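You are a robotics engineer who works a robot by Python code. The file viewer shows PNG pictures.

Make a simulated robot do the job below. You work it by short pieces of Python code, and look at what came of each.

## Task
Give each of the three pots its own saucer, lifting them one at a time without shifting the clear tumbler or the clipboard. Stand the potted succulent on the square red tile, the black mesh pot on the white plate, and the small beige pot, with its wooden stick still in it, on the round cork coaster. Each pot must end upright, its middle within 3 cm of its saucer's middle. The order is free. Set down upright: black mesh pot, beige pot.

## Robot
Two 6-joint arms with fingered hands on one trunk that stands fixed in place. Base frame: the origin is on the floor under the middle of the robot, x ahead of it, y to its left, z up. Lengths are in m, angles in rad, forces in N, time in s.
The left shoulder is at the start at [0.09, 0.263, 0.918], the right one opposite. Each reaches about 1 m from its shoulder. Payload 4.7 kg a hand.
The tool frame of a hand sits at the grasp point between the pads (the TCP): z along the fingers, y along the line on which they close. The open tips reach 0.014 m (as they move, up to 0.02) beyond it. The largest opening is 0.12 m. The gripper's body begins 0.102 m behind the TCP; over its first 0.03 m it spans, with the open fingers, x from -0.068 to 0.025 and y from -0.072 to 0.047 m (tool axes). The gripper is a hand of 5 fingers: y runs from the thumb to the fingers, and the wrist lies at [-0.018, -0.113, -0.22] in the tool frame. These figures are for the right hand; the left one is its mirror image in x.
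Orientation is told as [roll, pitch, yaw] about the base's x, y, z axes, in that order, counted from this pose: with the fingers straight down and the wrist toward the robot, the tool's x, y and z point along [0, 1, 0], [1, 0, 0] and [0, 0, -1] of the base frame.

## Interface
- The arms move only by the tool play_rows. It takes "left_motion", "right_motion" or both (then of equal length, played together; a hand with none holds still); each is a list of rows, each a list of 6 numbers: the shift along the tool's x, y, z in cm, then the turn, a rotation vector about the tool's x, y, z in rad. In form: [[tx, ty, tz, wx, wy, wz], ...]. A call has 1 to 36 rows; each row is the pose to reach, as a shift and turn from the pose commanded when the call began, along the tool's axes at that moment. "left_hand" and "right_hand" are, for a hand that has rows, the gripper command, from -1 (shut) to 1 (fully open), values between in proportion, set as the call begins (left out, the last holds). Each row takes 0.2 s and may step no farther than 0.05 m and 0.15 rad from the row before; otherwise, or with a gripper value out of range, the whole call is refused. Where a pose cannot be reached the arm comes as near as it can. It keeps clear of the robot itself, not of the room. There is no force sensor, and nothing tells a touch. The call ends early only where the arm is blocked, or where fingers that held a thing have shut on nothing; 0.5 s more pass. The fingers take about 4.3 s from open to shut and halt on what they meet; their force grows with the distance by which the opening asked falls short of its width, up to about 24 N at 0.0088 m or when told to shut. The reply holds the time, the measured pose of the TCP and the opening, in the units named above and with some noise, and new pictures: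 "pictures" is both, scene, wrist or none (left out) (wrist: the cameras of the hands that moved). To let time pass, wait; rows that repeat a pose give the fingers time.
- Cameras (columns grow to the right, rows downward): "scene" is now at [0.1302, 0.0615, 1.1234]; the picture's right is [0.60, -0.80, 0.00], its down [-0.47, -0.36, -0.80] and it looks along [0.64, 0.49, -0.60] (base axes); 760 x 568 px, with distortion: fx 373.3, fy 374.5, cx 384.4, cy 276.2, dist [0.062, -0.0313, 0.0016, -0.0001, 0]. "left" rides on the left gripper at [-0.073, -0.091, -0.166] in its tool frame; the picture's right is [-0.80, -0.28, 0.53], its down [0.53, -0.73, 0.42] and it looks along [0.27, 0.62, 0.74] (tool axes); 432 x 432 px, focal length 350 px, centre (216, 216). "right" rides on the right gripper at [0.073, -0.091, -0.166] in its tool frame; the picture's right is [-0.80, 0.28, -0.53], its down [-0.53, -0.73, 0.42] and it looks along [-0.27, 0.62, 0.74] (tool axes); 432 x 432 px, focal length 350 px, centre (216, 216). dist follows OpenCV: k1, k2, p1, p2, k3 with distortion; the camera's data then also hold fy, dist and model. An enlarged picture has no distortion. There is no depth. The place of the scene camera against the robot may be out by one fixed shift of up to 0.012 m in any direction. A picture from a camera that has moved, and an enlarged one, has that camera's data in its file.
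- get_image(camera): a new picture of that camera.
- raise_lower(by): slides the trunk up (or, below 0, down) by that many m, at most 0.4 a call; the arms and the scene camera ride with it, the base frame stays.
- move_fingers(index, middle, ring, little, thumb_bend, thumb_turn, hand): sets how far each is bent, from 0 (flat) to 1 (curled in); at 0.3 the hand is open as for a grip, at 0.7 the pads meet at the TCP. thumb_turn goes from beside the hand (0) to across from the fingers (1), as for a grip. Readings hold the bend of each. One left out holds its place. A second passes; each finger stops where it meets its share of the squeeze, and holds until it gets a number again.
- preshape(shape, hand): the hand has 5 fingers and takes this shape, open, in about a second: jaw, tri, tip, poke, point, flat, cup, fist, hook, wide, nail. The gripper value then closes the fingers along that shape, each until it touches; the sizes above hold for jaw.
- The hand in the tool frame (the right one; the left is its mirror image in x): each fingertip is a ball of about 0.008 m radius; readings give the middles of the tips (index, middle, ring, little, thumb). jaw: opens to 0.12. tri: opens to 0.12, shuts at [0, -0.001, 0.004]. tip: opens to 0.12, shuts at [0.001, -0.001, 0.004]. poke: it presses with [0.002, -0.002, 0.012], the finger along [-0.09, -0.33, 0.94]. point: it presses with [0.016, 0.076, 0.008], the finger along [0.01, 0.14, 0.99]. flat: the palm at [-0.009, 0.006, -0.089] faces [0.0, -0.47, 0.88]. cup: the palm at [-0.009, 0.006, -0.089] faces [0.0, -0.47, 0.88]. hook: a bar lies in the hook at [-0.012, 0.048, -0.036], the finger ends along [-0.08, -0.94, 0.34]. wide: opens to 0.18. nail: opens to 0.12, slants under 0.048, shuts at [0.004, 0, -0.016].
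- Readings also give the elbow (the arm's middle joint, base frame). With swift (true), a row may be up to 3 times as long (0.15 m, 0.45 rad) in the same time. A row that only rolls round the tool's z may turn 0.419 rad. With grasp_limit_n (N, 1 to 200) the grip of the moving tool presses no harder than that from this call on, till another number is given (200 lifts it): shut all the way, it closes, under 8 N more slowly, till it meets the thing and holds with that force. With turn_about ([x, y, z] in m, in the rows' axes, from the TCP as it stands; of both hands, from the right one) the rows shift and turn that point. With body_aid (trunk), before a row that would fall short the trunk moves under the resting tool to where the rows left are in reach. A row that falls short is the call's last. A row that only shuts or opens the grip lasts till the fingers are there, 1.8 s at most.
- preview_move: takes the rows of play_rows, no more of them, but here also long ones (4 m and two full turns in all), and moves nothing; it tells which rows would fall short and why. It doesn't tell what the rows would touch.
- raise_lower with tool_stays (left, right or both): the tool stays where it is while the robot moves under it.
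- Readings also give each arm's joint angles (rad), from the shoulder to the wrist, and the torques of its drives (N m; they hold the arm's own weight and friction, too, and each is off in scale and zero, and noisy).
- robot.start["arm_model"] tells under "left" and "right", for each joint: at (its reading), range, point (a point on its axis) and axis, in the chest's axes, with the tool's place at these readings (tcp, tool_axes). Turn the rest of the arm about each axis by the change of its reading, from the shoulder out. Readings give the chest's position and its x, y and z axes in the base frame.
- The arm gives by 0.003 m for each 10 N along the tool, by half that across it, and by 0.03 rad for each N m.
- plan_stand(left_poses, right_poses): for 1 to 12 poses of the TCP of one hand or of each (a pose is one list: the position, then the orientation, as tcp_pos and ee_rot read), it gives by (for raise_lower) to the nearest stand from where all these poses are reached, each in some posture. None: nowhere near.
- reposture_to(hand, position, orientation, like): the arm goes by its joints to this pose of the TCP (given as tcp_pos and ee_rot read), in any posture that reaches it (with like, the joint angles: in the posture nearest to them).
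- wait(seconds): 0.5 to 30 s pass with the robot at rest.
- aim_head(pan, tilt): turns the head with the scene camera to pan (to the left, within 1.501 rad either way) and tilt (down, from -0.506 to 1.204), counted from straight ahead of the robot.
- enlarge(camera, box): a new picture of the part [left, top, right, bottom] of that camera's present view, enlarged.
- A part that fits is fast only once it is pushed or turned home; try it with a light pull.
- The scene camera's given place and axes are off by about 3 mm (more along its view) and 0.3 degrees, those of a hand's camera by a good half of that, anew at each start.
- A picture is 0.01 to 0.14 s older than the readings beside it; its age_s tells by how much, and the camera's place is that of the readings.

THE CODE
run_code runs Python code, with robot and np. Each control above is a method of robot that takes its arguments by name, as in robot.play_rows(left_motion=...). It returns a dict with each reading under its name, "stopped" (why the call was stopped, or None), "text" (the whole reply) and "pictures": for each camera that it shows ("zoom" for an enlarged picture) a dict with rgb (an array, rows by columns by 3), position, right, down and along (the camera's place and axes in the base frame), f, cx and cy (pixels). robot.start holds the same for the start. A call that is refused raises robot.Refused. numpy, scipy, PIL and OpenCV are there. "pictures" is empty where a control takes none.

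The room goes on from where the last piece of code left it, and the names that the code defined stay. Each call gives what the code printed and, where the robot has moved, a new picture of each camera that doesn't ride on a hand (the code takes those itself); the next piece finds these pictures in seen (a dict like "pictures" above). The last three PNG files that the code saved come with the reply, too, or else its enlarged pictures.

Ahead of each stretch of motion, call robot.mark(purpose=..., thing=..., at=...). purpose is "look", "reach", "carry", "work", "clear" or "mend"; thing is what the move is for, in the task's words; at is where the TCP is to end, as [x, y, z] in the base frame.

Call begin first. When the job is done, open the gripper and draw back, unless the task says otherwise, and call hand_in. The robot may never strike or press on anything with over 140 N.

Request:
begin()

```text
The code runs in /workdir/runs/start0.
time: 0.0
left_tcp_pos: [0.239, 0.3637, 1.062]
left_ee_rot: [-0.003, -0.001, 0.001]
left_finger_gap: 0.1195
left_shape: jaw
left_bend: [0.3, 0.3, 0.3, 0.3, 0.3, 0.97]
left_fingertips: [[-0.0073, 0.0677, 0.0038], [0.0123, 0.0689, 0.0054], [0.0329, 0.0685, -0.0002], [0.0508, 0.0672, -0.0221], [0.0, -0.0696, 0.0027]]
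left_joint angles: [1.147, 2.307, 0.0, 2.274, -0.754, 1.538, -2.32]
left_joint torques: [-1.53, 5.5, 0.18, -8.12, -0.92, -0.9, 0.0]
left_elbow: [-0.0622, 0.6039, 1.1326]
right_tcp_pos: [0.6971, 0.1334, 1.1428]
right_ee_rot: [0.0, 0.002, 0.0]
right_finger_gap: 0.1197
right_shape: jaw
right_bend: [0.3, 0.3, 0.3, 0.3, 0.3, 0.97]
right_fingertips: [[0.0072, 0.0681, 0.0035], [-0.0135, 0.0682, 0.0048], [-0.0333, 0.0694, 0.0], [-0.0513, 0.0681, -0.0221], [0.0007, -0.0693, 0.0027]]
right_joint angles: [2.175, -0.012, 0.0, 0.456, 0.218, -1.881, 0.572]
right_joint torques: [32.91, 16.3, -3.2, 5.57, -0.72, 1.21, -0.48]
right_elbow: [0.4027, -0.0543, 1.1456]
trunk travel left (down, up): [-0.382, 0.558]
chest position: [0.002, 0.0015, 0.9051]
chest axes: [[1.0, 0.0, -0.0026], [0.0, 1.0, -0.0026], [0.0026, 0.0026, 1.0]]
head pan, tilt: [0.649, 0.634]
at 0 s; pictures: scene
```

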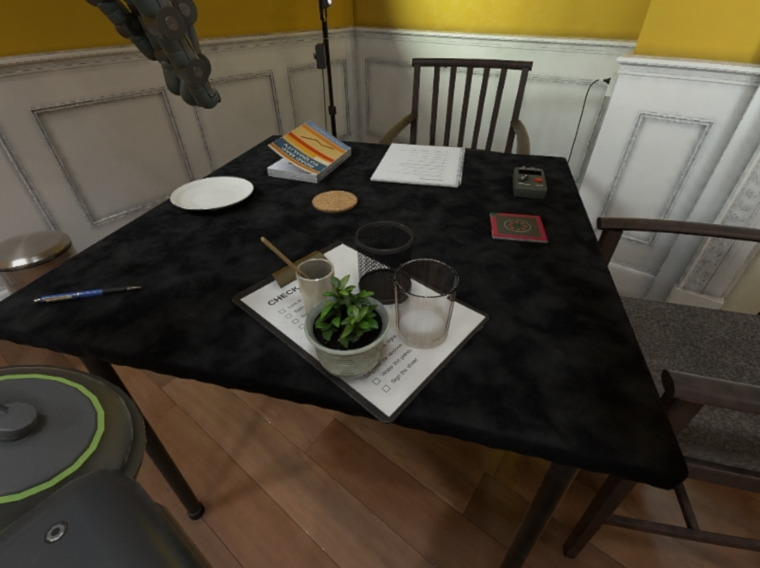

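```python
print(robot.start.keys())
s=robot.start
for k,v in s.items():
    if k not in('pictures','text'): print(k,v)
p=s['pictures']['scene']
print({k:v for k,v in p.items() if k!='rgb'})
from PIL import Image
z=robot.enlarge(camera='scene',box=[220,200,500,430])
print({k:v for k,v in z['pictures']['zoom'].items() if k!='rgb'}, z['pictures']['zoom']['rgb'].shape)
Z0=z['pictures']['zoom']
S0=p
Image.fromarray(Z0['rgb']).save('z0.png')
for c in('left','right'):
    r=robot.get_image(camera=c)['pictures'][c]
    print({k:v for k,v in r.items() if k!='rgb'})
    Image.fromarray(r['rgb']).save(c+'0.png')
    globals()[c+'0']=r
```

```text
dict_keys(['stopped', 'text', 'time', 'left_tcp_pos', 'left_ee_rot', 'left_finger_gap', 'left_shape', 'left_bend', 'left_fingertips', 'left_joint angles', 'left_joint torques', 'left_elbow', 'right_tcp_pos', 'right_ee_rot', 'right_finger_gap', 'right_shape', 'right_bend', 'right_fingertips', 'right_joint angles', 'right_joint torques', 'right_elbow', 'trunk travel left (down, up)', 'chest position', 'chest axes', 'head pan, tilt', 'pictures', 'arm_model'])
stopped None
time 0.0
left_tcp_pos [0.239, 0.3637, 1.062]
left_ee_rot [-0.003, -0.001, 0.001]
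left_finger_gap 0.1195
left_shape jaw
left_bend [0.3, 0.3, 0.3, 0.3, 0.3, 0.97]
left_fingertips [[-0.0073, 0.0677, 0.0038], [0.0123, 0.0689, 0.0054], [0.0329, 0.0685, -0.0002], [0.0508, 0.0672, -0.0221], [0.0, -0.0696, 0.0027]]
left_joint angles [1.147, 2.307, 0.0, 2.274, -0.754, 1.538, -2.32]
left_joint torques [-1.53, 5.5, 0.18, -8.12, -0.92, -0.9, 0.0]
left_elbow [-0.0622, 0.6039, 1.1326]
right_tcp_pos [0.6971, 0.1334, 1.1428]
right_ee_rot [0.0, 0.002, 0.0]
right_finger_gap 0.1197
right_shape jaw
right_bend [0.3, 0.3, 0.3, 0.3, 0.3, 0.97]
right_fingertips [[0.0072, 0.0681, 0.0035], [-0.0135, 0.0682, 0.0048], [-0.0333, 0.0694, 0.0], [-0.0513, 0.0681, -0.0221], [0.0007, -0.0693, 0.0027]]
right_joint angles [2.175, -0.012, 0.0, 0.456, 0.218, -1.881, 0.572]
right_joint torques [32.91, 16.3, -3.2, 5.57, -0.72, 1.21, -0.48]
right_elbow [0.4027, -0.0543, 1.1456]
trunk travel left (down, up) [-0.382, 0.558]
chest position [0.002, 0.0015, 0.9051]
chest axes [[1.0, 0.0, -0.0026], [0.0, 1.0, -0.0026], [0.0026, 0.0026, 1.0]]
head pan, tilt [0.649, 0.634]
arm_model {'left': {'at': [1.14616, 2.3068, 0.0, 2.27486, -0.75363, 1.53711, -2.31989], 'range': [[-1.15192, 2.96706], [-0.40143, 2.56563], [0.0, 0.0], [0.03491, 2.51327], [-2.86234, 2.86234], [-2.00713, 2.00713], [-3.00197, 3.00197]], 'point': [[0.0676, 0.189, 0.001], [0.0879, 0.2606, 0.0138], [0.0385, 0.3648, 0.0695], [-0.0636, 0.5991, 0.2278], [-0.0059, 0.537, 0.2966], [0.1187, 0.3743, 0.3814], [0.152, 0.3745, 0.3376]], 'axis': [[0.0008, -0.9546, -0.298], [0.4096, -0.2715, 0.8709], [0.0, 0.0, 0.0], [0.8266, 0.5144, -0.2284], [-0.5621, 0.7335, -0.3822], [0.5829, 0.6791, 0.4461], [-0.6054, -0.0033, 0.7959]], 'slides': [False, False, False, False, False, False, False], 'tcp': [0.2331, 0.3574, 0.1615], 'tool_axes': [[0.0, 1.0, 0.0041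], [1.0, 0.0, 0.0045], [0.0045, 0.0041, -1.0]]}, 'right': {'at': [2.17468, -0.01274, 0.0, 0.45466, 0.21799, -1.88146, 0.57229], 'range': [[-1.15192, 2.96706], [-0.40143, 2.56563], [0.0, 0.0], [0.03491, 2.51327], [-2.86234, 2.86234], [-2.00713, 2.00713], [-3.00197, 3.00197]], 'point': [[0.0676, -0.1936, 0.0], [0.0859, -0.2589, 0.0333], [0.1861, -0.2009, 0.0882], [0.4014, -0.0579, 0.2417], [0.4762, -0.005, 0.3011], [0.5765, 0.1086, 0.463], [0.6098, 0.1088, 0.4192]], 'axis': [[-0.0008, -0.9561, 0.2931], [0.57, -0.2412, -0.7855], [0.0, 0.0, 0.0], [0.252, -0.8585, 0.4466], [0.4523, 0.5125, 0.73], [0.4311, -0.8421, 0.3241], [0.6051, 0.0034, -0.7961]], 'slides': [False, False, False, False, False, False, False], 'tcp': [0.6909, 0.1274, 0.2432], 'tool_axes': [[0.0001, 1.0, 0.0043], [1.0, -0.0001, 0.0042], [0.0042, 0.0043, -1.0]]}}
{'position': array([0.1302, 0.0615, 1.1234]), 'right': array([ 6.048e-01, -7.964e-01,  4.000e-04]), 'down': array([-0.4739, -0.3603, -0.8035]), 'along': array([ 0.64  ,  0.4858, -0.5953]), 'f': 373.3, 'cx': 384.4, 'cy': 276.2, 'fy': 374.5, 'dist': array([ 0.062 , -0.0313,  0.0016, -0.0001,  0.    ]), 'model': 'radial', 'age_s': 0.05}
{'position': array([0.1302, 0.0615, 1.1234]), 'right': array([ 6.048e-01, -7.964e-01,  4.000e-04]), 'down': array([-0.4739, -0.3603, -0.8035]), 'along': array([ 0.64  ,  0.4858, -0.5953]), 'f': 933.2, 'cx': 439.5, 'cy': 189.3, 'age_s': 0.05} (568, 760, 3)
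{'position': array([0.1479, 0.2901, 1.2286]), 'right': array([-0.2803, -0.8034, -0.5252]), 'down': array([-0.7336,  0.5322, -0.4226]), 'along': array([ 0.6191,  0.2668, -0.7386]), 'f': 349.5, 'cx': 216.0, 'cy': 216.0, 'age_s': 0.025}
{'position': array([0.6056, 0.2058, 1.3104]), 'right': array([ 0.2791, -0.8036,  0.5257]), 'down': array([-0.7336, -0.5317, -0.4232]), 'along': array([ 0.6196, -0.2676, -0.7378]), 'f': 349.5, 'cx': 216.0, 'cy': 216.0, 'age_s': 0.023}
at 0 s; pictures: z0.png, left0.png, right0.png
```

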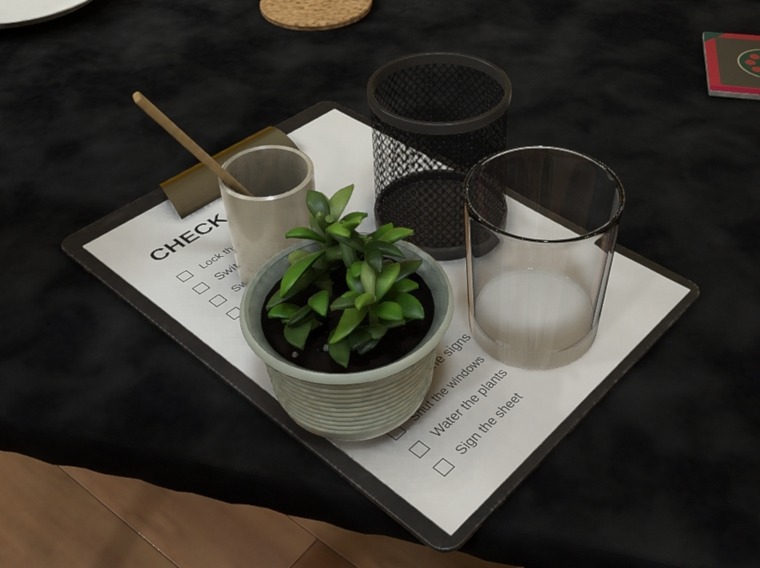

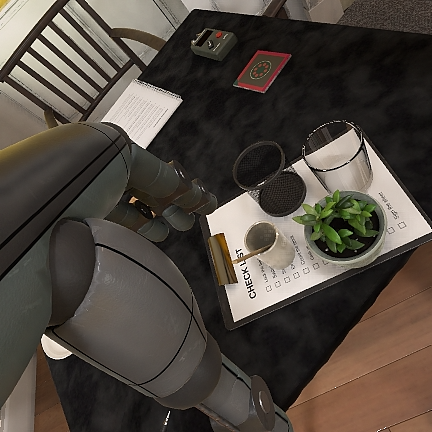

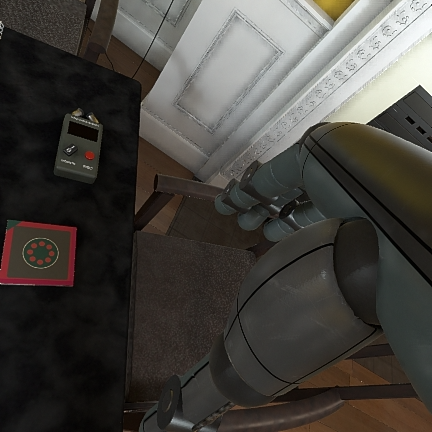

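```python
import cv2
def zoom(cam,box,name=None):
    z=robot.enlarge(camera=cam,box=box)['pictures']['zoom']
    if name: Image.fromarray(z['rgb']).save(name+'.png')
    return z
def ray(c,u,v):
    fx=c['f'];fy=c.get('fy',fx)
    if 'dist' in c and c['dist'] is not None:
        K=np.array([[fx,0,c['cx']],[0,fy,c['cy']],[0,0,1]])
        x,y=cv2.undistortPoints(np.array([[[u,v]]],float),K,np.array(c['dist']))[0,0]
    else: x=(u-c['cx'])/fx;y=(v-c['cy'])/fy
    d=np.array(c['along'])+x*np.array(c['right'])+y*np.array(c['down'])
    return np.array(c['position']),d/np.linalg.norm(d)
def proj(c,P):
    P=np.atleast_2d(P)-np.array(c['position'])
    X=P@np.array(c['right']);Y=P@np.array(c['down']);Zz=P@np.array(c['along'])
    x=X/Zz;y=Y/Zz
    if 'dist' in c and c['dist'] is not None:
        k1,k2,p1,p2,k3=c['dist'];r2=x*x+y*y;k=1+k1*r2+k2*r2**2+k3*r2**3
        x,y=x*k+2*p1*x*y+p2*(r2+2*x*x),y*k+p1*(r2+2*y*y)+2*p2*x*y
    return np.stack([c['cx']+c['f']*x,c['cy']+c.get('fy',c['f'])*y],1)
def onz(c,u,v,z):
    o,d=ray(c,u,v);return o+d*(z-o[2])/d[2]
def tri(*obs):
    A=np.zeros((3,3));b=np.zeros(3);rs=[]
    for c,u,v in obs:
        o,d=ray(c,u,v);M=np.eye(3)-np.outer(d,d);A+=M;b+=M@o;rs.append((o,d))
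    P=np.linalg.solve(A,b)
    return P,[round(float(np.linalg.norm(np.cross(P-o,d))),4) for o,d in rs]
np.set_printoptions(precision=4,suppress=True)
L1=zoom('left',[200,105,432,337],'l1')
L2=zoom('left',[180,10,310,140],'l2')
R1=zoom('right',[0,190,130,320],'r1')
print(L1['rgb'].shape)
```

```text
(432, 432, 3)
at 0 s; pictures: l1.png, l2.png, r1.png
```

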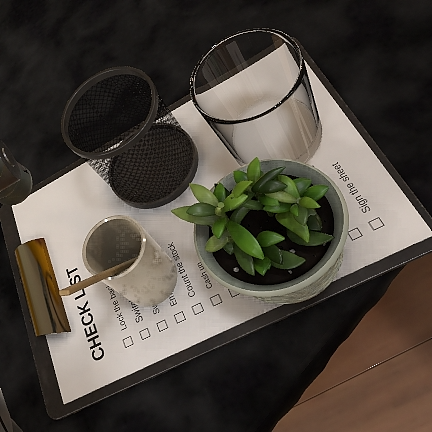

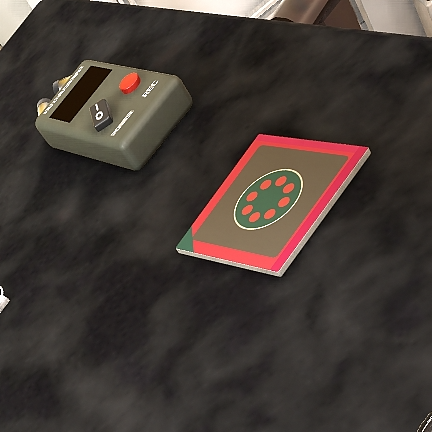

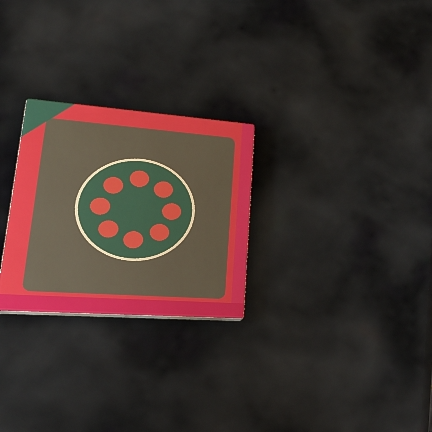

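```python
Z1=zoom('scene',[460,180,580,270],'z1')
Z2=zoom('scene',[155,140,375,305],'z2')
Z3=zoom('scene',[250,215,410,335],'z3')
print(tri((L2,268,199),(R1,135,209)))
print(tri((L2,176,249),(R1,27,99)))
print(tri((L2,259,134),(R1,254,125)))
print(tri((L2,368,147),(R1,243,317)))
```

```text
(array([0.8191, 0.2471, 0.7544]), [0.001, 0.001])
(array([0.8412, 0.3132, 0.752 ]), [0.0009, 0.0009])
(array([0.8857, 0.2259, 0.7533]), [0.0005, 0.0005])
(array([0.7986, 0.1812, 0.7542]), [0.0006, 0.0006])
at 0 s; pictures: z1.png, z2.png, z3.png
```

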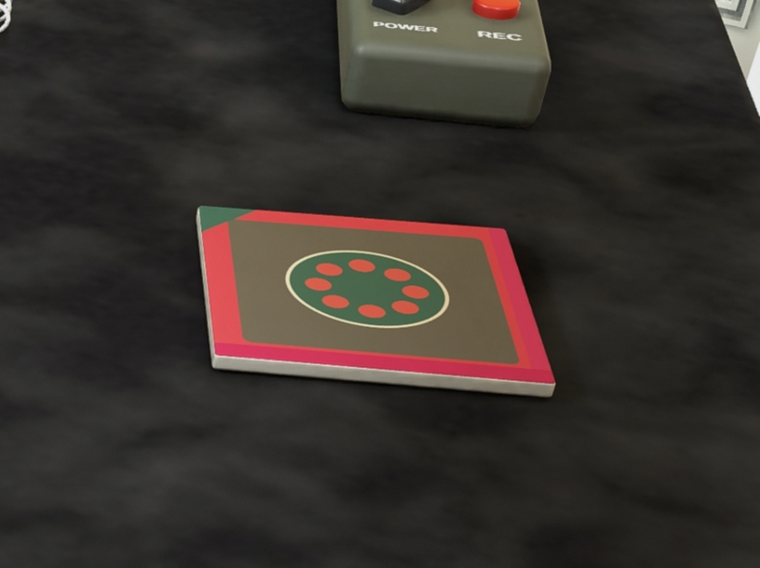

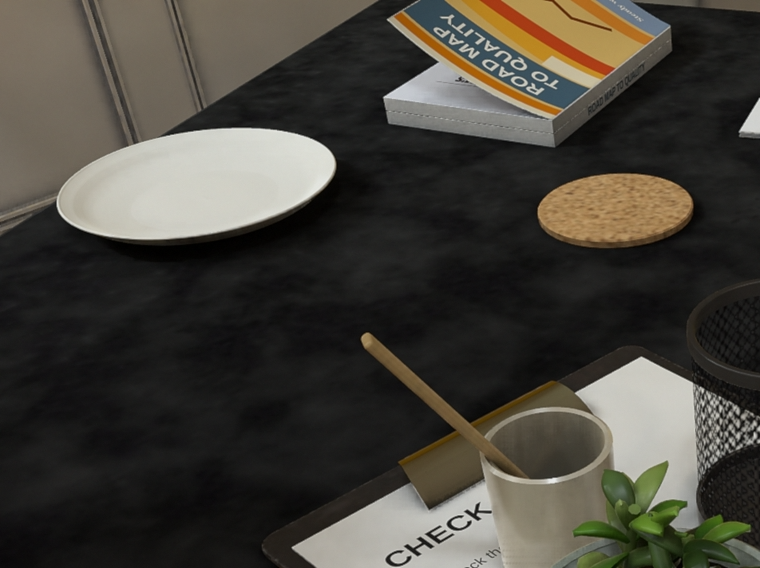

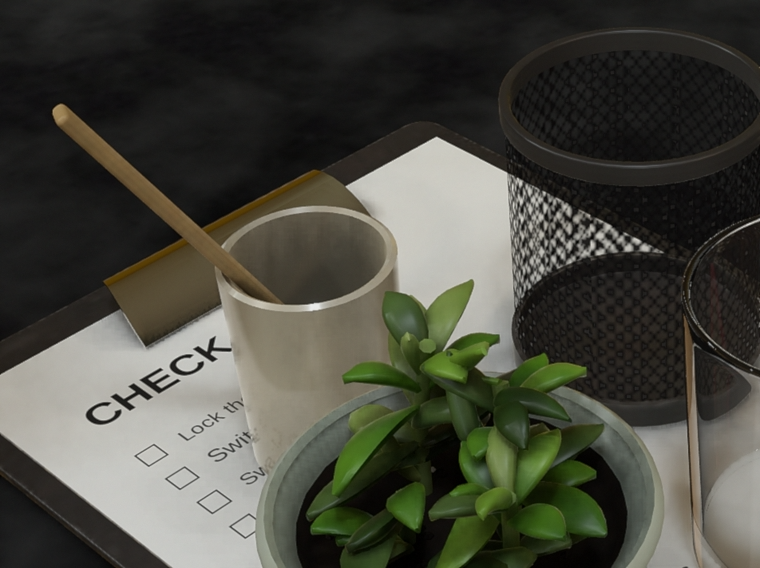

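```python
pts=[np.array([0.8191,0.2471,0.7535]),np.array([0.8412,0.3132,0.7535]),np.array([0.8857,0.2259,0.7535]),np.array([0.7986,0.1812,0.7535])]
px=[(367,289),(199,206),(505,230),(555,383)]
for P,(u,v) in zip(pts,px):
    print(P,onz(Z1,u,v,0.7535),proj(Z1,P))
print(onz(Z1,215,356,.7535),onz(L2,276,271,.7535))
# clipboard paper corners
print('paper near-right',tri((Z0,451,535),(L1,425,238)))
print('paper near-left',tri((Z0,83,246),(L1,64,403)))
print('paper far-left',tri((Z0,333,109),(L1,12,208)))
print('box last',tri((Z0,444,467),(L1,377,223)))
print('box 1',tri((Z0,185,276),(L1,128,342)))
print('box 2',tri((Z0,201,288),(L1,145,334)))
print('stick top',tri((Z0,138,96),(L1,61,292)))
L3=zoom('left',[222,205,312,295],'l3')
L4=zoom('left',[292,180,392,280],'l4')
L5=zoom('left',[222,130,322,230],'l5')
```

```text
[0.8191 0.2471 0.7535] [0.8264 0.2531 0.7535] [[376.5703 303.482 ]]
[0.8412 0.3132 0.7535] [0.8477 0.3203 0.7535] [[210.2716 218.9594]]
[0.8857 0.2259 0.7535] [0.8932 0.2318 0.7535] [[514.8463 243.4829]]
[0.7986 0.1812 0.7535] [0.8045 0.1863 0.7535] [[565.763  396.6327]]
[0.7577 0.2741 0.7535] [0.7555 0.2678 0.7535]
paper near-right (array([0.3291, 0.2041, 0.7511]), [0.002, 0.002])
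paper near-left (array([0.3448, 0.4905, 0.7639]), [0.0022, 0.0022])
paper far-left (array([0.5472, 0.4754, 0.7651]), [0.0003, 0.0003])
box last (array([0.3499, 0.2235, 0.7623]), [0.0022, 0.0022])
box 1 (array([0.3642, 0.4221, 0.7628]), [0.0018, 0.0018])
box 2 (array([0.363 , 0.4069, 0.7628]), [0.0018, 0.0018])
stick top (array([0.3546, 0.4129, 0.8918]), [0.0025, 0.0025])
at 0 s; pictures: l3.png, l4.png, l5.png
```

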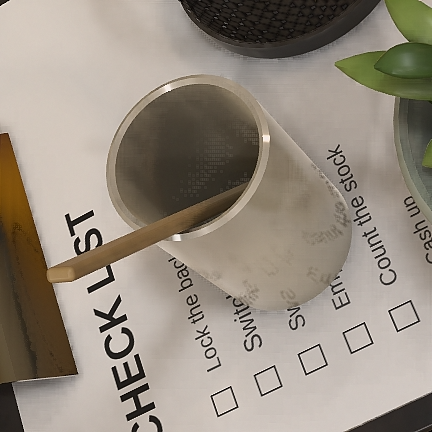

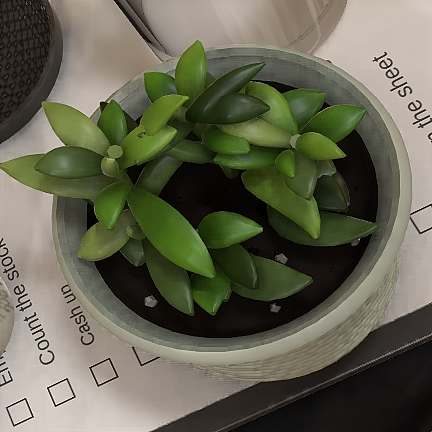

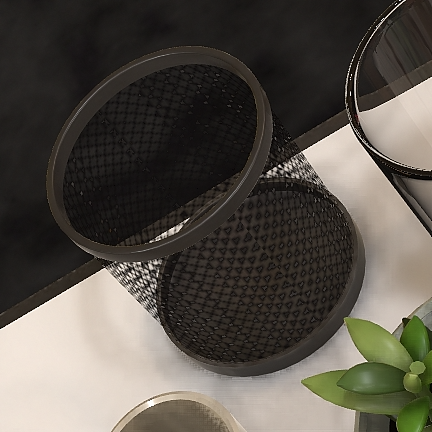

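```python
Z4=zoom('scene',[330,345,450,435],'z4')
L6=zoom('left',[362,185,432,255],'l6')
Z5=zoom('scene',[340,210,500,330],'z5')
```

```text
at 0 s; pictures: z4.png, l6.png, z5.png
```

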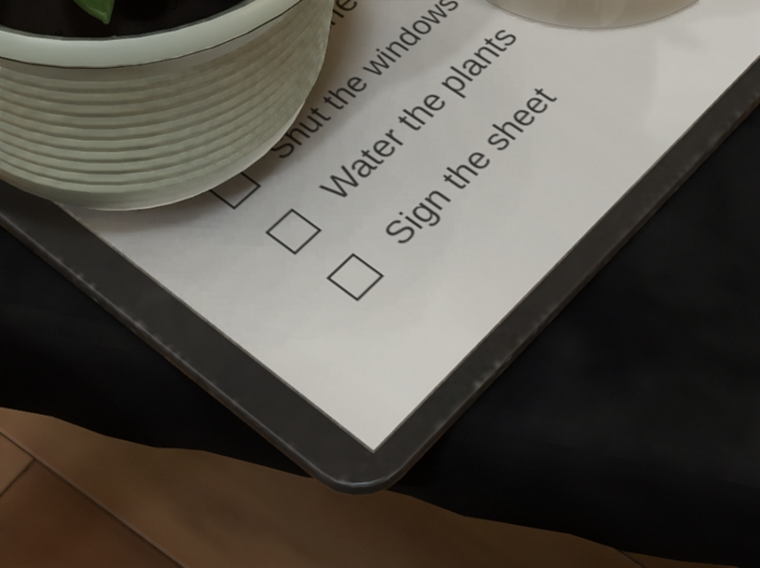

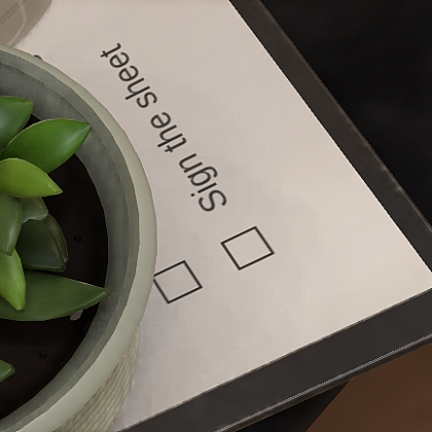

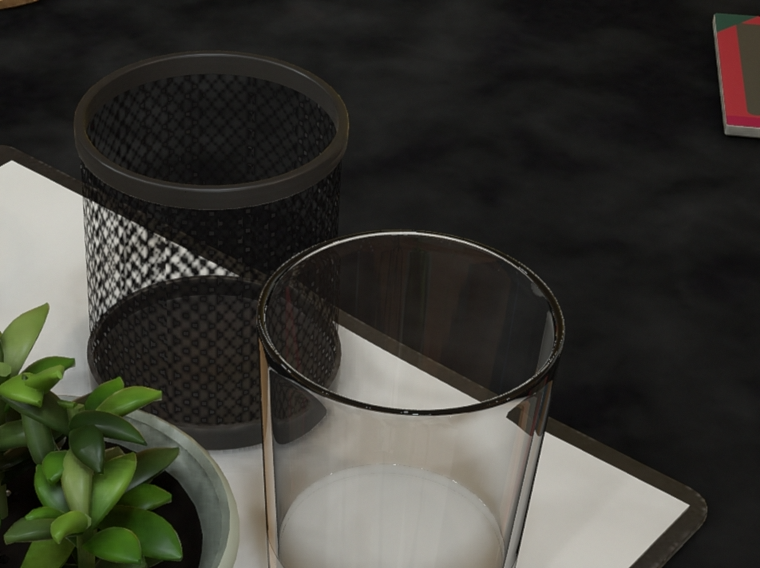

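```python
from scipy.optimize import least_squares
from scipy.spatial.transform import Rotation as Rot
def adj(c,d):
    c=dict(c);R=Rot.from_rotvec(d[3:6]).as_matrix()
    c['position']=np.array(c['position'])+d[:3]
    for k in('right','down','along'): c[k]=R@np.array(c[k])
    return c
obs=[ # plane, [(camid,cam,u,v)]
('t',[(0,Z1,367,288.5),(1,L2,268,199),(2,R1,135,209)]),
('t',[(0,Z1,199,206),(1,L2,176,249),(2,R1,27,99)]),
('t',[(0,Z1,505,230),(1,L2,259,134),(2,R1,254,125)]),
('t',[(0,Z1,555,383),(1,L2,368,147),(2,R1,243,317)]),
('t',[(0,Z1,215,356),(1,L2,276,271)]),
('p',[(0,Z4,355,276.5),(1,L6,247.5,248)]),
('p',[(0,Z4,293,231.5),(1,L6,177,282)]),
('p',[(0,Z3,152,455.5),(1,L3,224.5,401.5)]),
('p',[(0,Z3,182,478),(1,L3,268.5,380.5)]),
('p',[(0,Z3,214,501.5),(1,L3,313,359)]),
('p',[(0,Z0,83,246),(1,L1,64,403)]),
('p',[(0,Z3,437,137),(1,L1,11.5,207)]),
('f',[(0,Z3,60,112),(1,L3,52,274)]),
('f',[(0,Z3,427,345),(1,L4,115,151.5)]),
]
def res(x):
    D=x[:18].reshape(3,6);zt,zp=x[18:20];P=x[20:].reshape(-1,3);r=[]
    for (pl,o),p in zip(obs,P):
        for i,c,u,v in o:
            r+=list((proj(adj(c,D[i]),p)[0]-[u,v])/1.0)
        if pl=='t': r.append((p[2]-zt)/0.0002)
        if pl=='p': r.append((p[2]-zp)/0.0002)
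    r+=list(D[0,:3]/0.007)+list(D[0,3:]/0.005)
    for i in(1,2): r+=list(D[i,:3]/0.002)+list(D[i,3:]/0.003)
    r.append((zt-zp-0.0015)/0.0015)
    return np.array(r)
x0=np.r_[np.zeros(18),.754,.752,np.concatenate([tri(*[(c,u,v) for i,c,u,v in o])[0] for pl,o in obs])]
sol=least_squares(res,x0,x_scale=0.001)
D=sol.x[:18].reshape(3,6);print(D,sol.x[18:20]);print(sol.x[20:].reshape(-1,3));print(np.round(sol.fun,1))
cov=np.linalg.inv(sol.jac.T@sol.jac);print(np.sqrt(np.diag(cov))[:26])
```

```text
[[ 0.0074 -0.0026  0.0009 -0.0011  0.0056  0.0008]
 [-0.0005  0.0006 -0.      0.001  -0.003  -0.001 ]
 [-0.0001 -0.0004 -0.0001 -0.0005  0.0003  0.0007]] [0.7575 0.7563]
[[0.8179 0.247  0.7576]
 [0.8385 0.3126 0.7575]
 [0.8832 0.2259 0.7575]
 [0.7972 0.1815 0.7575]
 [0.7521 0.2681 0.7575]
 [0.3557 0.2234 0.7563]
 [0.3568 0.2388 0.7563]
 [0.3707 0.4246 0.7563]
 [0.3695 0.4092 0.7564]
 [0.3684 0.3937 0.7564]
 [0.3515 0.4951 0.7564]
 [0.5604 0.4796 0.7563]
 [0.3606 0.4153 0.8875]
 [0.3741 0.3032 0.8561]]
[-0.4  0.6 -0.4  0.4  0.9 -0.1  0.4  0.1  0.4 -0.8 -1.2 -0.5  0.1 -0.1
  0.2 -0.1  0.1 -0.1 -0.3 -0.  -0.1  0.2  0.  -0.2  0.2 -0.1  0.   0.
  0.  -1.1  1.4  0.9 -0.2 -0.1 -0.   0.  -0.1 -0.   0.  -0.   0.   0.
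 -0.  -0.5 -0.   0.1 -0.5 -0.1  0.1  0.3 -0.2 -0.   0.1  0.2  0.3 -0.2
  0.1  0.1  0.5  0.  -0.2  0.6  0.1 -0.5  0.1  0.2 -1.4 -0.1  0.5 -0.5
  0.2  0.7 -0.1  0.1 -0.  -0.1  1.1 -0.4  0.1 -0.2  1.1  0.2 -0.2  0.3
 -0.   0.3 -1.  -0.3 -0.1 -0.2 -0.  -0.2  0.1  0.2 -0.2]
[0.002  0.0026 0.0024 0.0023 0.002  0.0024 0.0019 0.0017 0.0018 0.0024
 0.0022 0.0022 0.002  0.0017 0.0018 0.0027 0.003  0.0027 0.0044 0.0044
 0.0039 0.002  0.0044 0.0041 0.0021 0.0044]
at 0 s; pictures: none, as the robot has not moved
```

```python
Sc=lambda c:adj(c,D[0]);Lc=lambda c:adj(c,D[1])
print('paper',onz(Sc(Z4),373,450,.7563),onz(Sc(Z5),690,506,.7563))
def circ(x,y,z,r,n=360):
    t=np.linspace(0,2*np.pi,n);return np.stack([x+r*np.cos(t),y+r*np.sin(t),z+0*t],1)
def fitc(ob,x0,z=None):
    def f(x):
        zz=x[2] if z is None else z
        r=[]
        for c,ps in ob:
            for u,v in ps:
                P=onz(c,u,v,zz);r.append(np.hypot(P[0]-x[0],P[1]-x[1])-x[3])
        if z is not None:r.append(x[2]-z)
        return r
    s=least_squares(f,x0,x_scale=.01);return s.x,np.abs(s.fun).max()
beige=fitc([(Sc(Z3),[(217,268),(310,206),(397,250),(310,311),(250,221),(370,216),(375,287),(245,302)]),(Lc(L3),[(106,172),(200,74),(270,140),(175,241),(135,105),(240,208),(250,92),(125,222)])],[.4,.4,.83,.03]);print('beige',beige)
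mesh=fitc([(Sc(Z5),[(75,125),(210,51),(349,122),(130,66),(300,69),(90,93),(336,95)]),(Lc(L5),[(47,190),(190,46),(272,115),(100,84),(140,58),(240,60),(62,135)])],[.5,.35,.85,.04]);print('mesh',mesh)
glass=fitc([(Sc(Z5),[(258,315),(405,230),(565,330),(415,416),(300,258),(520,262),(530,385),(300,380)]),(Lc(L1),[(190,88),(265,28),(304,68),(228,124)])],[.5,.25,.85,.04]);print('glass',glass)
succ=fitc([(Sc(Z0),[(240,310),(454,300)]),(Sc(Z3),[(256,520),(663,510),(300,437),(620,420),(350,402)]),(Lc(L4),[(52,215),(412,200),(245,46),(340,72),(390,130),(120,88)])],[.38,.28,.82,.05]);print('succ',succ)
cork=fitc([(Sc(Z2),[(538,210),(620,173),(693,204),(610,242),(560,186),(670,181),(670,229),(560,233)])],[.6,.6,.758,.05],z=.758);print('cork',cork)
for z in(.765,.772):
  plate=fitc([(Sc(Z2),[(57,203),(240,127),(337,163),(150,240),(120,149),(300,135),(280,213),(85,230),(220,232)])],[.5,.85,.77,.09],z=z);print('plate',plate)
def draw(c,curves,name,scale=1):
    im=cv2.resize(c['rgb'],None,fx=scale,fy=scale,interpolation=cv2.INTER_CUBIC).copy()
    for cu in curves:
        for u,v in proj(c,cu): 
            if abs(u)<3000 and abs(v)<3000: cv2.circle(im,(int(round((u+.5)*scale-.5)),int(round((v+.5)*scale-.5))),1,(255,0,255),-1)
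    Image.fromarray(im).save(name+'.png')
cs=[circ(*q[0],n=60) for q in(beige,mesh,glass,succ)]
draw(Sc(Z0),cs,'a',1.5);draw(Lc(L1),cs,'b',2)
```

```text
paper [0.329  0.1994 0.7563] [0.5382 0.1835 0.7563]
beige (array([0.4102, 0.3864, 0.8257, 0.0259]), np.float64(0.0005426846229371722))
mesh (array([0.5025, 0.3374, 0.8533, 0.0409]), np.float64(0.0009706798947251641))
glass (array([0.4617, 0.2416, 0.8471, 0.0398]), np.float64(0.0013351352883885503))
succ (array([0.3648, 0.287 , 0.8202, 0.0497]), np.float64(0.001093947158014169))
cork (array([0.6854, 0.6158, 0.758 , 0.0502]), np.float64(0.000952287775813701))
plate (array([0.5391, 0.8531, 0.765 , 0.0871]), np.float64(0.0015086010455302584))
plate (array([0.5313, 0.8376, 0.772 , 0.0854]), np.float64(0.001479211014059914))
at 0 s; pictures: a.png, b.png
```

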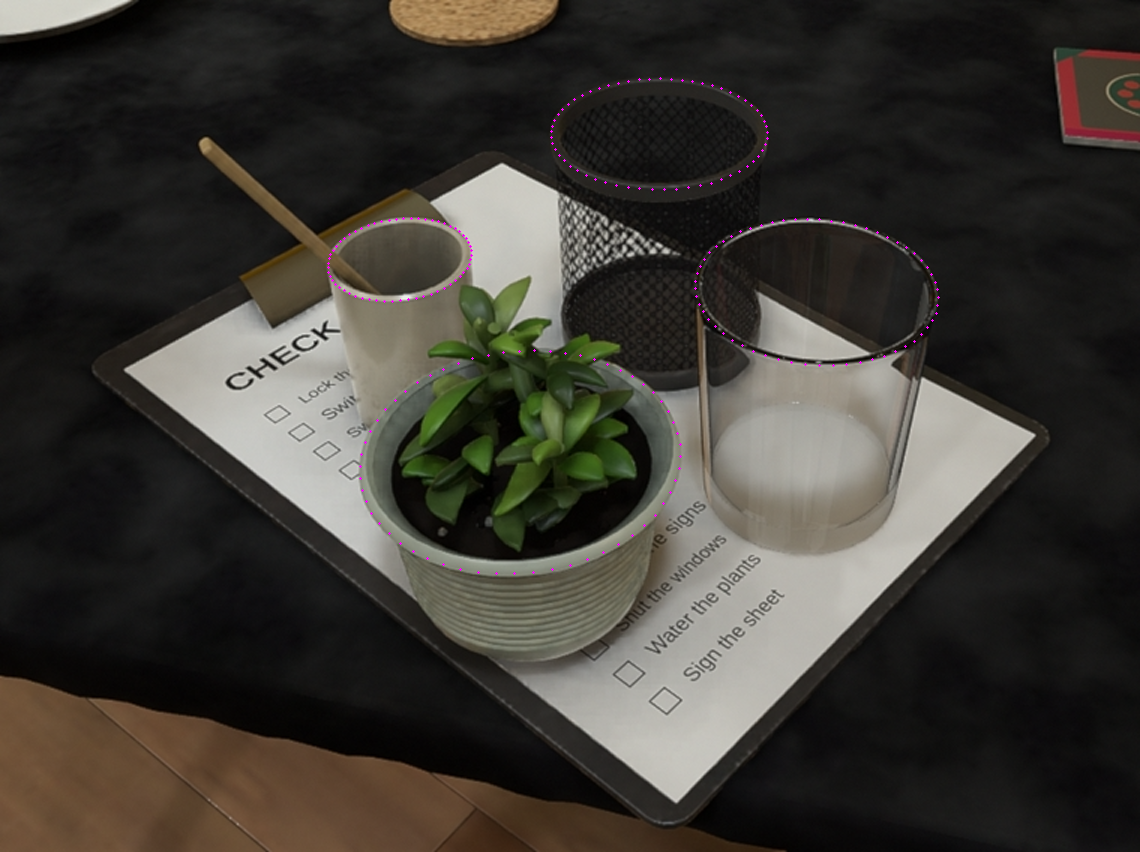

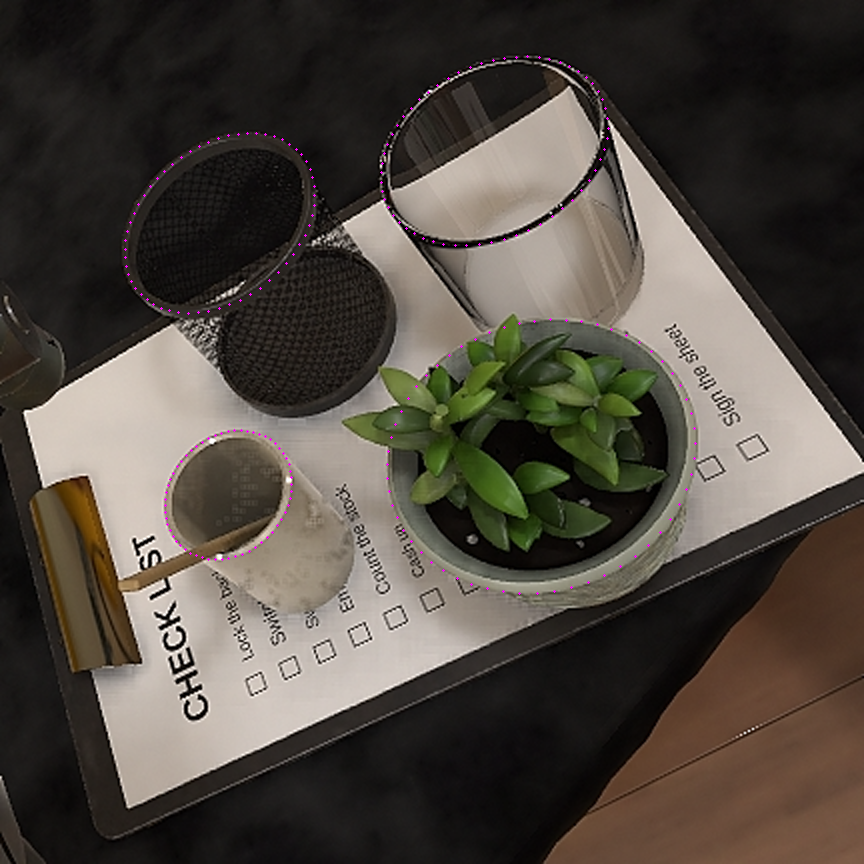

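```python
C=np.array([.3648,.287])
for n,a,b in [('tall light',(472,279),(42,102)),('dark',(387,292),(35,167)),('left',(343,378),(108,229)),('big',(335,494),(213,277)),('rightback',(586,371),(198,41)),('dark2',(570,419),(265,64)),('small',(499,338),(188,97)),('right',(606,535),(365,109)),('right2',(596,472),(325,92))]:
    P,e=tri((Sc(Z3),*a),(Lc(L4),*b));d=P[:2]-C
    print(n,P,e,'r %.3f ang %.0f'%(np.hypot(*d),np.degrees(np.arctan2(d[1],d[0]))))
for z in(.83,.84,.85,.86):
    P=onz(Lc(L3),335,65,z);d=P[:2]-C;print(P,'r %.3f ang %.0f'%(np.hypot(*d),np.degrees(np.arctan2(d[1],d[0]))),proj(Sc(Z3),P))
# base radii
print(fitc([(Sc(Z4),[(0,182),(50,203),(120,210),(180,200),(230,178),(280,135)]),(Lc(L4),[(215,377),(270,381),(320,366),(360,338),(385,305)])],[.365,.287,.756,.04],z=.7563))
print(fitc([(Lc(L3),[(230,298),(275,311),(320,292),(345,258),(353,220)])],[.41,.386,.756,.025],z=.7563))
print(fitc([(Lc(L5),[(200,368),(245,377),(300,361),(340,328),(362,285)]),(Sc(Z5),[(215,448),(255,446),(92,388)])],[.5,.337,.756,.04],z=.7563))
AM=robot.start['arm_model']
chest=np.array(robot.start['chest position']);CA=np.array(robot.start['chest axes']).T
def fk(q,side='left',dz=0):
    m=AM[side];R=np.eye(3);t=np.zeros(3);pts=[]
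    for i in range(7):
        p=np.array(m['point'][i]);a=np.array(m['axis'][i]);pts.append(R@p+t)
        if np.linalg.norm(a)>0:
            Ri=Rot.from_rotvec(a/np.linalg.norm(a)*(q[i]-m['at'][i])).as_matrix()
            t=t+R@(p-Ri@p);R=R@Ri
    tcp=R@np.array(m['tcp'])+t;Rt=R@np.array(m['tool_axes']).T
    o=chest+[0,0,dz]
    return CA@tcp+o,CA@Rt,np.array(pts)@CA.T+o
R0=np.array([[0,1,0],[1,0,0],[0,0,-1.]]).T
def RR(r,p,y): return Rot.from_euler('xyz',[r,p,y]).as_matrix()@R0
def ik(P,R,q0,side='left',dz=0):
    idx=[0,1,3,4,5,6];rg=np.array(AM[side]['range'])[idx]
    def f(x):
        q=np.zeros(7);q[idx]=x;t,Rt,_=fk(q,side,dz)
        return np.r_[t-P,0.3*Rot.from_matrix(Rt@R.T).as_rotvec()]
    s=least_squares(f,np.clip(np.array(q0)[idx],rg[:,0]+1e-4,rg[:,1]-1e-4),bounds=(rg[:,0],rg[:,1]))
    q=np.zeros(7);q[idx]=s.x;return q,np.linalg.norm(s.fun)
q0=np.array(robot.start['left_joint angles']);print(fk(q0))
for n,P,ys in[('mesh',[.5025,.337,.83],[0,20]),('plate',[.535,.845,.835],[20,50]),('beige',[.41,.386,.81],[-100,-70,25,60]),('cork',[.685,.616,.81],[-60,0,25,60]),('succ',[.365,.287,.805],[45,65,105]),('tile',[.818,.247,.805],[-30,0,30,60])]:
    for y in ys:
        q,e=ik(np.array(P),RR(0,0,np.radians(y)),q0);print(n,y,np.round(q,2),round(e,4),'elbow',fk(q)[2][3])
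```

```text
tall light [0.4016 0.3131 0.8553] [0.0, 0.0] r 0.045 ang 35
dark [0.3822 0.324  0.8579] [0.0, 0.0] r 0.041 ang 65
left [0.3576 0.3161 0.8502] [0.0, 0.0] r 0.030 ang 104
big [0.3364 0.2997 0.8371] [0.0002, 0.0002] r 0.031 ang 156
rightback [0.392  0.2682 0.8537] [0.0001, 0.0001] r 0.033 ang -35
dark2 [0.3729 0.2579 0.8569] [0.0002, 0.0002] r 0.030 ang -74
small [0.3709 0.2788 0.87  ] [0.0023, 0.0023] r 0.010 ang -54
right [0.361  0.2415 0.8359] [0.0034, 0.0034] r 0.046 ang -95
right2 [0.3654 0.248  0.848 ] [0.0039, 0.0039] r 0.039 ang -89
[0.4068 0.3359 0.83  ] r 0.064 ang 49 [[427.2096 314.8307]]
[0.4003 0.3347 0.84  ] r 0.059 ang 53 [[410.9342 298.4927]]
[0.3938 0.3336 0.85  ] r 0.055 ang 58 [[393.9041 281.3971]]
[0.3873 0.3325 0.86  ] r 0.051 ang 64 [[376.0654 263.4898]]
(array([0.3665, 0.2896, 0.7563, 0.0348]), np.float64(0.0031019378192551003))
(array([0.4117, 0.3867, 0.7563, 0.0254]), np.float64(0.0002832137176317709))
(array([0.5048, 0.3387, 0.7563, 0.0415]), np.float64(0.0009463961123605882))
(array([0.2354, 0.3595, 1.0655]), array([[-0.0006,  1.    ,  0.0029],
       [ 1.    ,  0.0006,  0.0017],
       [ 0.0017,  0.0029, -1.    ]]), array([[ 0.0696,  0.1905,  0.9054],
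       [ 0.0899,  0.2621,  0.918 ],
       [ 0.0406,  0.3665,  0.9735],
       [-0.0612,  0.6012,  1.1314],
       [-0.0034,  0.5393,  1.2003],
       [ 0.1214,  0.3769,  1.2855],
       [ 0.1546,  0.377 ,  1.2417]]))
mesh 0 [ 0.8   1.09  0.    2.41 -1.85  2.01 -2.12] 0.018 elbow [0.3239 0.6082 0.8221]
mesh 20 [ 0.74  1.18  0.    2.45 -1.88  2.01 -1.82] 0.058 elbow [0.2924 0.6316 0.8385]
plate 20 [ 0.22  1.7   0.    1.25 -1.61  1.16 -3.  ] 0.0212 elbow [0.1219 0.6865 0.9702]
plate 50 [ 0.4   1.59  0.    1.29 -2.04  1.44 -2.49] 0.0 elbow [0.1551 0.6858 0.936 ]
beige -100 [ 0.95  0.91  0.    2.35 -0.97  2.01 -3.  ] 0.1448 elbow [0.3898 0.5507 0.8172]
beige -70 [ 0.73  1.24  0.    2.35 -1.24  1.7  -3.  ] 0.0844 elbow [0.2778 0.6422 0.8546]
beige 25 [ 0.69  1.38  0.    2.51 -1.69  2.01 -1.66] 0.0393 elbow [0.2364 0.6643 0.8952]
beige 60 [-0.04  2.57  0.    2.51 -1.59  0.92 -0.97] 0.058 elbow [0.1123 0.499  1.262 ]
cork -60 [ 0.53  1.34  0.    1.92 -1.76  1.38 -3.  ] 0.2564 elbow [0.2193 0.6667 0.8547]
cork 0 [ 0.74  1.17  0.    1.47 -2.06  1.58 -3.  ] 0.0161 elbow [0.2951 0.6294 0.8349]
cork 25 [ 0.79  1.09  0.    1.51 -2.36  1.75 -2.66] 0.0 elbow [0.3221 0.6097 0.8232]
cork 60 [ 0.88  0.95  0.    1.49 -2.81  2.01 -2.28] 0.013 elbow [0.3701 0.5663 0.8061]
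succ 45 [ 0.08  2.57  0.    2.51 -1.35  0.78 -1.37] 0.1193 elbow [0.081  0.498  1.2652]
succ 65 [ 0.08  2.57  0.    2.51 -1.27  0.92 -1.1 ] 0.1356 elbow [0.0806 0.498  1.2653]
succ 105 [ 0.04  2.57  0.    2.51 -1.04  1.1  -0.57] 0.1576 elbow [0.0907 0.4982 1.2646]
tile -30 [ 1.07  0.47  0.    1.51 -2.42  1.81 -3.  ] 0.0783 elbow [0.4741 0.3841 0.7738]
tile 0 [ 1.14  0.37  0.    1.39 -2.83  1.86 -2.9 ] 0.0 elbow [0.4912 0.3325 0.7861]
tile 30 [ 1.15  0.41  0.    1.38 -2.86  1.97 -2.49] 0.0712 elbow [0.4913 0.347  0.7952]
tile 60 [-0.37  2.57  0.    2.09 -2.03  0.26 -0.78] 0.345 elbow [0.1895 0.5069 1.2366]
at 0 s; pictures: none, as the robot has not moved
```

```python
rng=np.random.default_rng(0)
def margin(q,side='left'):
    rg=np.array(AM[side]['range']);idx=[0,1,3,4,5,6]
    return np.minimum(q-rg[:,0],rg[:,1]-q)[idx].min()
import time;t=time.time()
for dz in(.15,.25,.35,.45):
  print('dz',dz)
  for n,P in[('mesh',[.5025,.337,.83]),('plate',[.535,.845,.835]),('beige',[.41,.386,.81]),('cork',[.685,.616,.81]),('succ',[.365,.287,.805]),('tile',[.818,.247,.805])]:
    out=[];q=np.array([.8,1.0,0,1.8,-1.5,1.2,-2])
    for y in(-60,-30,0,20,40,65,90,110):
        q,e=ik(np.array(P),RR(0,0,np.radians(y)),[.8,1.0,0,1.8,-1.5,1.2,-2],dz=dz)
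        out.append('%d:%s'%(y,'%.2f'%margin(q) if e<1e-3 else '--'))
    print('  ',n,' '.join(out))
print(time.time()-t)
```

```text
dz 0.15
   mesh -60:-- -30:0.17 0:-- 20:-- 40:-- 65:-- 90:-- 110:--
   plate -60:-- -30:-- 0:-- 20:-- 40:0.42 65:0.54 90:0.25 110:0.06
   beige -60:-- -30:0.03 0:-- 20:-- 40:-- 65:-- 90:-- 110:--
   cork -60:-- -30:-- 0:-- 20:0.29 40:0.21 65:-- 90:-- 110:--
   succ -60:-- -30:-- 0:-- 20:-- 40:-- 65:-- 90:-- 110:--
   tile -60:-- -30:-- 0:-- 20:-- 40:-- 65:-- 90:-- 110:--
dz 0.25
   mesh -60:-- -30:-- 0:0.10 20:-- 40:-- 65:-- 90:-- 110:--
   plate -60:-- -30:-- 0:-- 20:-- 40:0.40 65:0.40 90:0.17 110:0.02
   beige -60:-- -30:0.06 0:-- 20:-- 40:-- 65:-- 90:-- 110:--
   cork -60:-- -30:-- 0:-- 20:0.25 40:0.11 65:-- 90:-- 110:--
   succ -60:-- -30:-- 0:-- 20:-- 40:-- 65:-- 90:-- 110:--
   tile -60:-- -30:-- 0:-- 20:-- 40:-- 65:-- 90:-- 110:--
dz 0.35
   mesh -60:-- -30:-- 0:0.04 20:-- 40:-- 65:-- 90:-- 110:--
   plate -60:-- -30:-- 0:-- 20:-- 40:0.33 65:0.26 90:0.05 110:--
   beige -60:-- -30:-- 0:0.13 20:-- 40:-- 65:-- 90:-- 110:--
   cork -60:-- -30:-- 0:-- 20:0.18 40:0.01 65:-- 90:-- 110:--
   succ -60:-- -30:-- 0:-- 20:-- 40:-- 65:-- 90:-- 110:--
   tile -60:-- -30:-- 0:-- 20:-- 40:-- 65:-- 90:-- 110:--
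dz 0.45
   mesh -60:-- -30:-- 0:-- 20:-- 40:-- 65:-- 90:-- 110:--
   plate -60:-- -30:-- 0:-- 20:-- 40:0.19 65:0.13 90:-- 110:--
   beige -60:-- -30:-- 0:0.03 20:-- 40:-- 65:-- 90:-- 110:--
   cork -60:-- -30:-- 0:-- 20:0.08 40:-- 65:-- 90:-- 110:--
   succ -60:-- -30:-- 0:-- 20:-- 40:-- 65:-- 90:-- 110:--
   tile -60:-- -30:-- 0:-- 20:-- 40:-- 65:-- 90:-- 110:--
3.510542869567871
at 0 s; pictures: none, as the robot has not moved
```

```python
def rotm(a,t):
    a=np.asarray(a,float);a=a/np.linalg.norm(a);K=np.array([[0,-a[2],a[1]],[a[2],0,-a[0]],[-a[1],a[0],0]])
    return np.eye(3)+np.sin(t)*K+(1-np.cos(t))*K@K
def sp1(w,u,v):
    u=u-w*(w@u);v=v-w*(w@v);return np.arctan2(w@np.cross(u,v),u@v)
def sp2(w1,w2,u,v): # R1 R2 u = v
    d=w1@w2;al=(d*(w2@u)-w1@v)/(d*d-1);be=(d*(w1@v)-w2@u)/(d*d-1);cr=np.cross(w1,w2)
    g=(u@u-al*al-be*be-2*al*be*d)/(cr@cr)
    if g<0:return []
    return [(sp1(w1,c,v),sp1(w2,u,c)) for c in(al*w1+be*w2+s*np.sqrt(g)*cr for s in(1,-1))]
MM={}
for sd in AM:
    m=AM[sd];ax=np.array(m['axis'],float);n=np.linalg.norm(ax,axis=1);n[2]=1
    MM[sd]=dict(ax=ax/n[:,None],pt=np.array(m['point']),at=np.array(m['at']),rg=np.array(m['range']),T=np.array(m['tool_axes']).T,tcp=np.array(m['tcp']))
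def ikall(P,R,side,dz=0):
    m=MM[side];ax,pt,at=m['ax'],m['pt'],m['at']
    Pc=CA.T@(np.array(P)-chest-[0,0,dz]);Rc=CA.T@R@m['T'].T
    W=Pc+Rc@(pt[5]-m['tcp']);sols=[];seenq=[]
    for x in([.7,1.0,1.8],[2.2,0,.8],[1.5,2.3,2.2]):
        x=np.array(x,float);ok=False
        for it in range(25):
            R1=rotm(ax[0],x[0]-at[0]);R2=R1@rotm(ax[1],x[1]-at[1]);R3=R2@rotm(ax[3],x[2]-at[3])
            p1=pt[0]+R1@(pt[1]-pt[0]);p3=p1+R2@(pt[3]-pt[1]);w=p3+R3@(pt[5]-pt[3]);e=W-w
            if e@e<1e-9: ok=True;break
            J=np.stack([np.cross(ax[0],w-pt[0]),np.cross(R1@ax[1],w-p1),np.cross(R2@ax[3],w-p3)],1)
            d=np.linalg.solve(J.T@J+1e-6*np.eye(3),J.T@e);x+=d*min(1,.5/np.abs(d).max());x[2]=np.clip(x[2],.02,3)
        if not ok or any(np.abs(x-y).max()<.01 for y in seenq):continue
        seenq.append(x.copy());Rw=R3.T@Rc
        for a,b in sp2(ax[4],ax[5],ax[6],Rw@ax[6]):
            R7=(rotm(ax[4],a)@rotm(ax[5],b)).T@Rw;c=sp1(ax[6],ax[5],R7@ax[5])
            q=np.array([x[0],x[1],0,x[2],a+at[4],b+at[5],c+at[6]]);q[4:]=(q[4:]+np.pi)%(2*np.pi)-np.pi
            sols.append(q)
    return sorted(sols,key=lambda q:-margin(q,side))
def HR(yaw,pitch=0,roll=0): # deg. pitch>0: fingers swing ahead; roll>0: fingers swing to the left (wrist to right)
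    return rotm([0,0,1],np.radians(yaw))@rotm([0,1,0],-np.radians(pitch))@rotm([1,0,0],np.radians(roll))@R0
print(ikall(robot.start['right_tcp_pos'],HR(0),'right'));print(ikall(robot.start['left_tcp_pos'],HR(0),'left'))
for dz in(0,.15,.3):
  print('dz',dz)
  for n,P,y,p in[('succ',[.365,.287,.805],65,0),('succ',[.365,.287,.805],65,12),('tile',[.818,.247,.805],35,12),('beige',[.41,.386,.81],60,12)]:
    print(n,y,p,[(np.round(q,2).tolist(),round(margin(q,'right'),2)) for q in ikall(P,HR(y,p),'right',dz)[:2]])
```

```text
[array([ 2.1955, -0.017 ,  0.    ,  0.3941,  0.2211, -1.8423,  0.5686]), array([ 2.1955, -0.017 ,  0.    ,  0.3941, -2.9204,  1.8424, -2.573 ])]
[array([ 1.1657,  2.2582,  0.    ,  2.279 ,  2.3642, -1.5715,  0.8525]), array([ 1.1657,  2.2582,  0.    ,  2.279 , -0.7773,  1.5715, -2.289 ]), array([ 1.682 ,  1.5769,  0.    ,  2.3084,  2.4006, -2.1638,  1.4792]), array([ 1.682 ,  1.5769,  0.    ,  2.3084, -0.7407,  2.1638, -1.6622])]
dz 0
succ 65 0 []
succ 65 12 []
tile 35 12 [([1.53, -0.25, 0.0, 0.67, 0.21, -1.18, 0.07], np.float64(0.16)), ([1.53, -0.25, 0.0, 0.67, -2.94, 1.18, -3.07], np.float64(-0.07))]
beige 60 12 []
dz 0.15
succ 65 0 []
succ 65 12 []
tile 35 12 [([1.31, -0.32, 0.0, 0.65, 0.09, -0.98, 0.02], np.float64(0.08)), ([1.31, -0.32, 0.0, 0.65, -3.05, 0.98, -3.13], np.float64(-0.19))]
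beige 60 12 []
dz 0.3
succ 65 0 []
succ 65 12 []
tile 35 12 []
beige 60 12 []
at 0 s; pictures: none, as the robot has not moved
```

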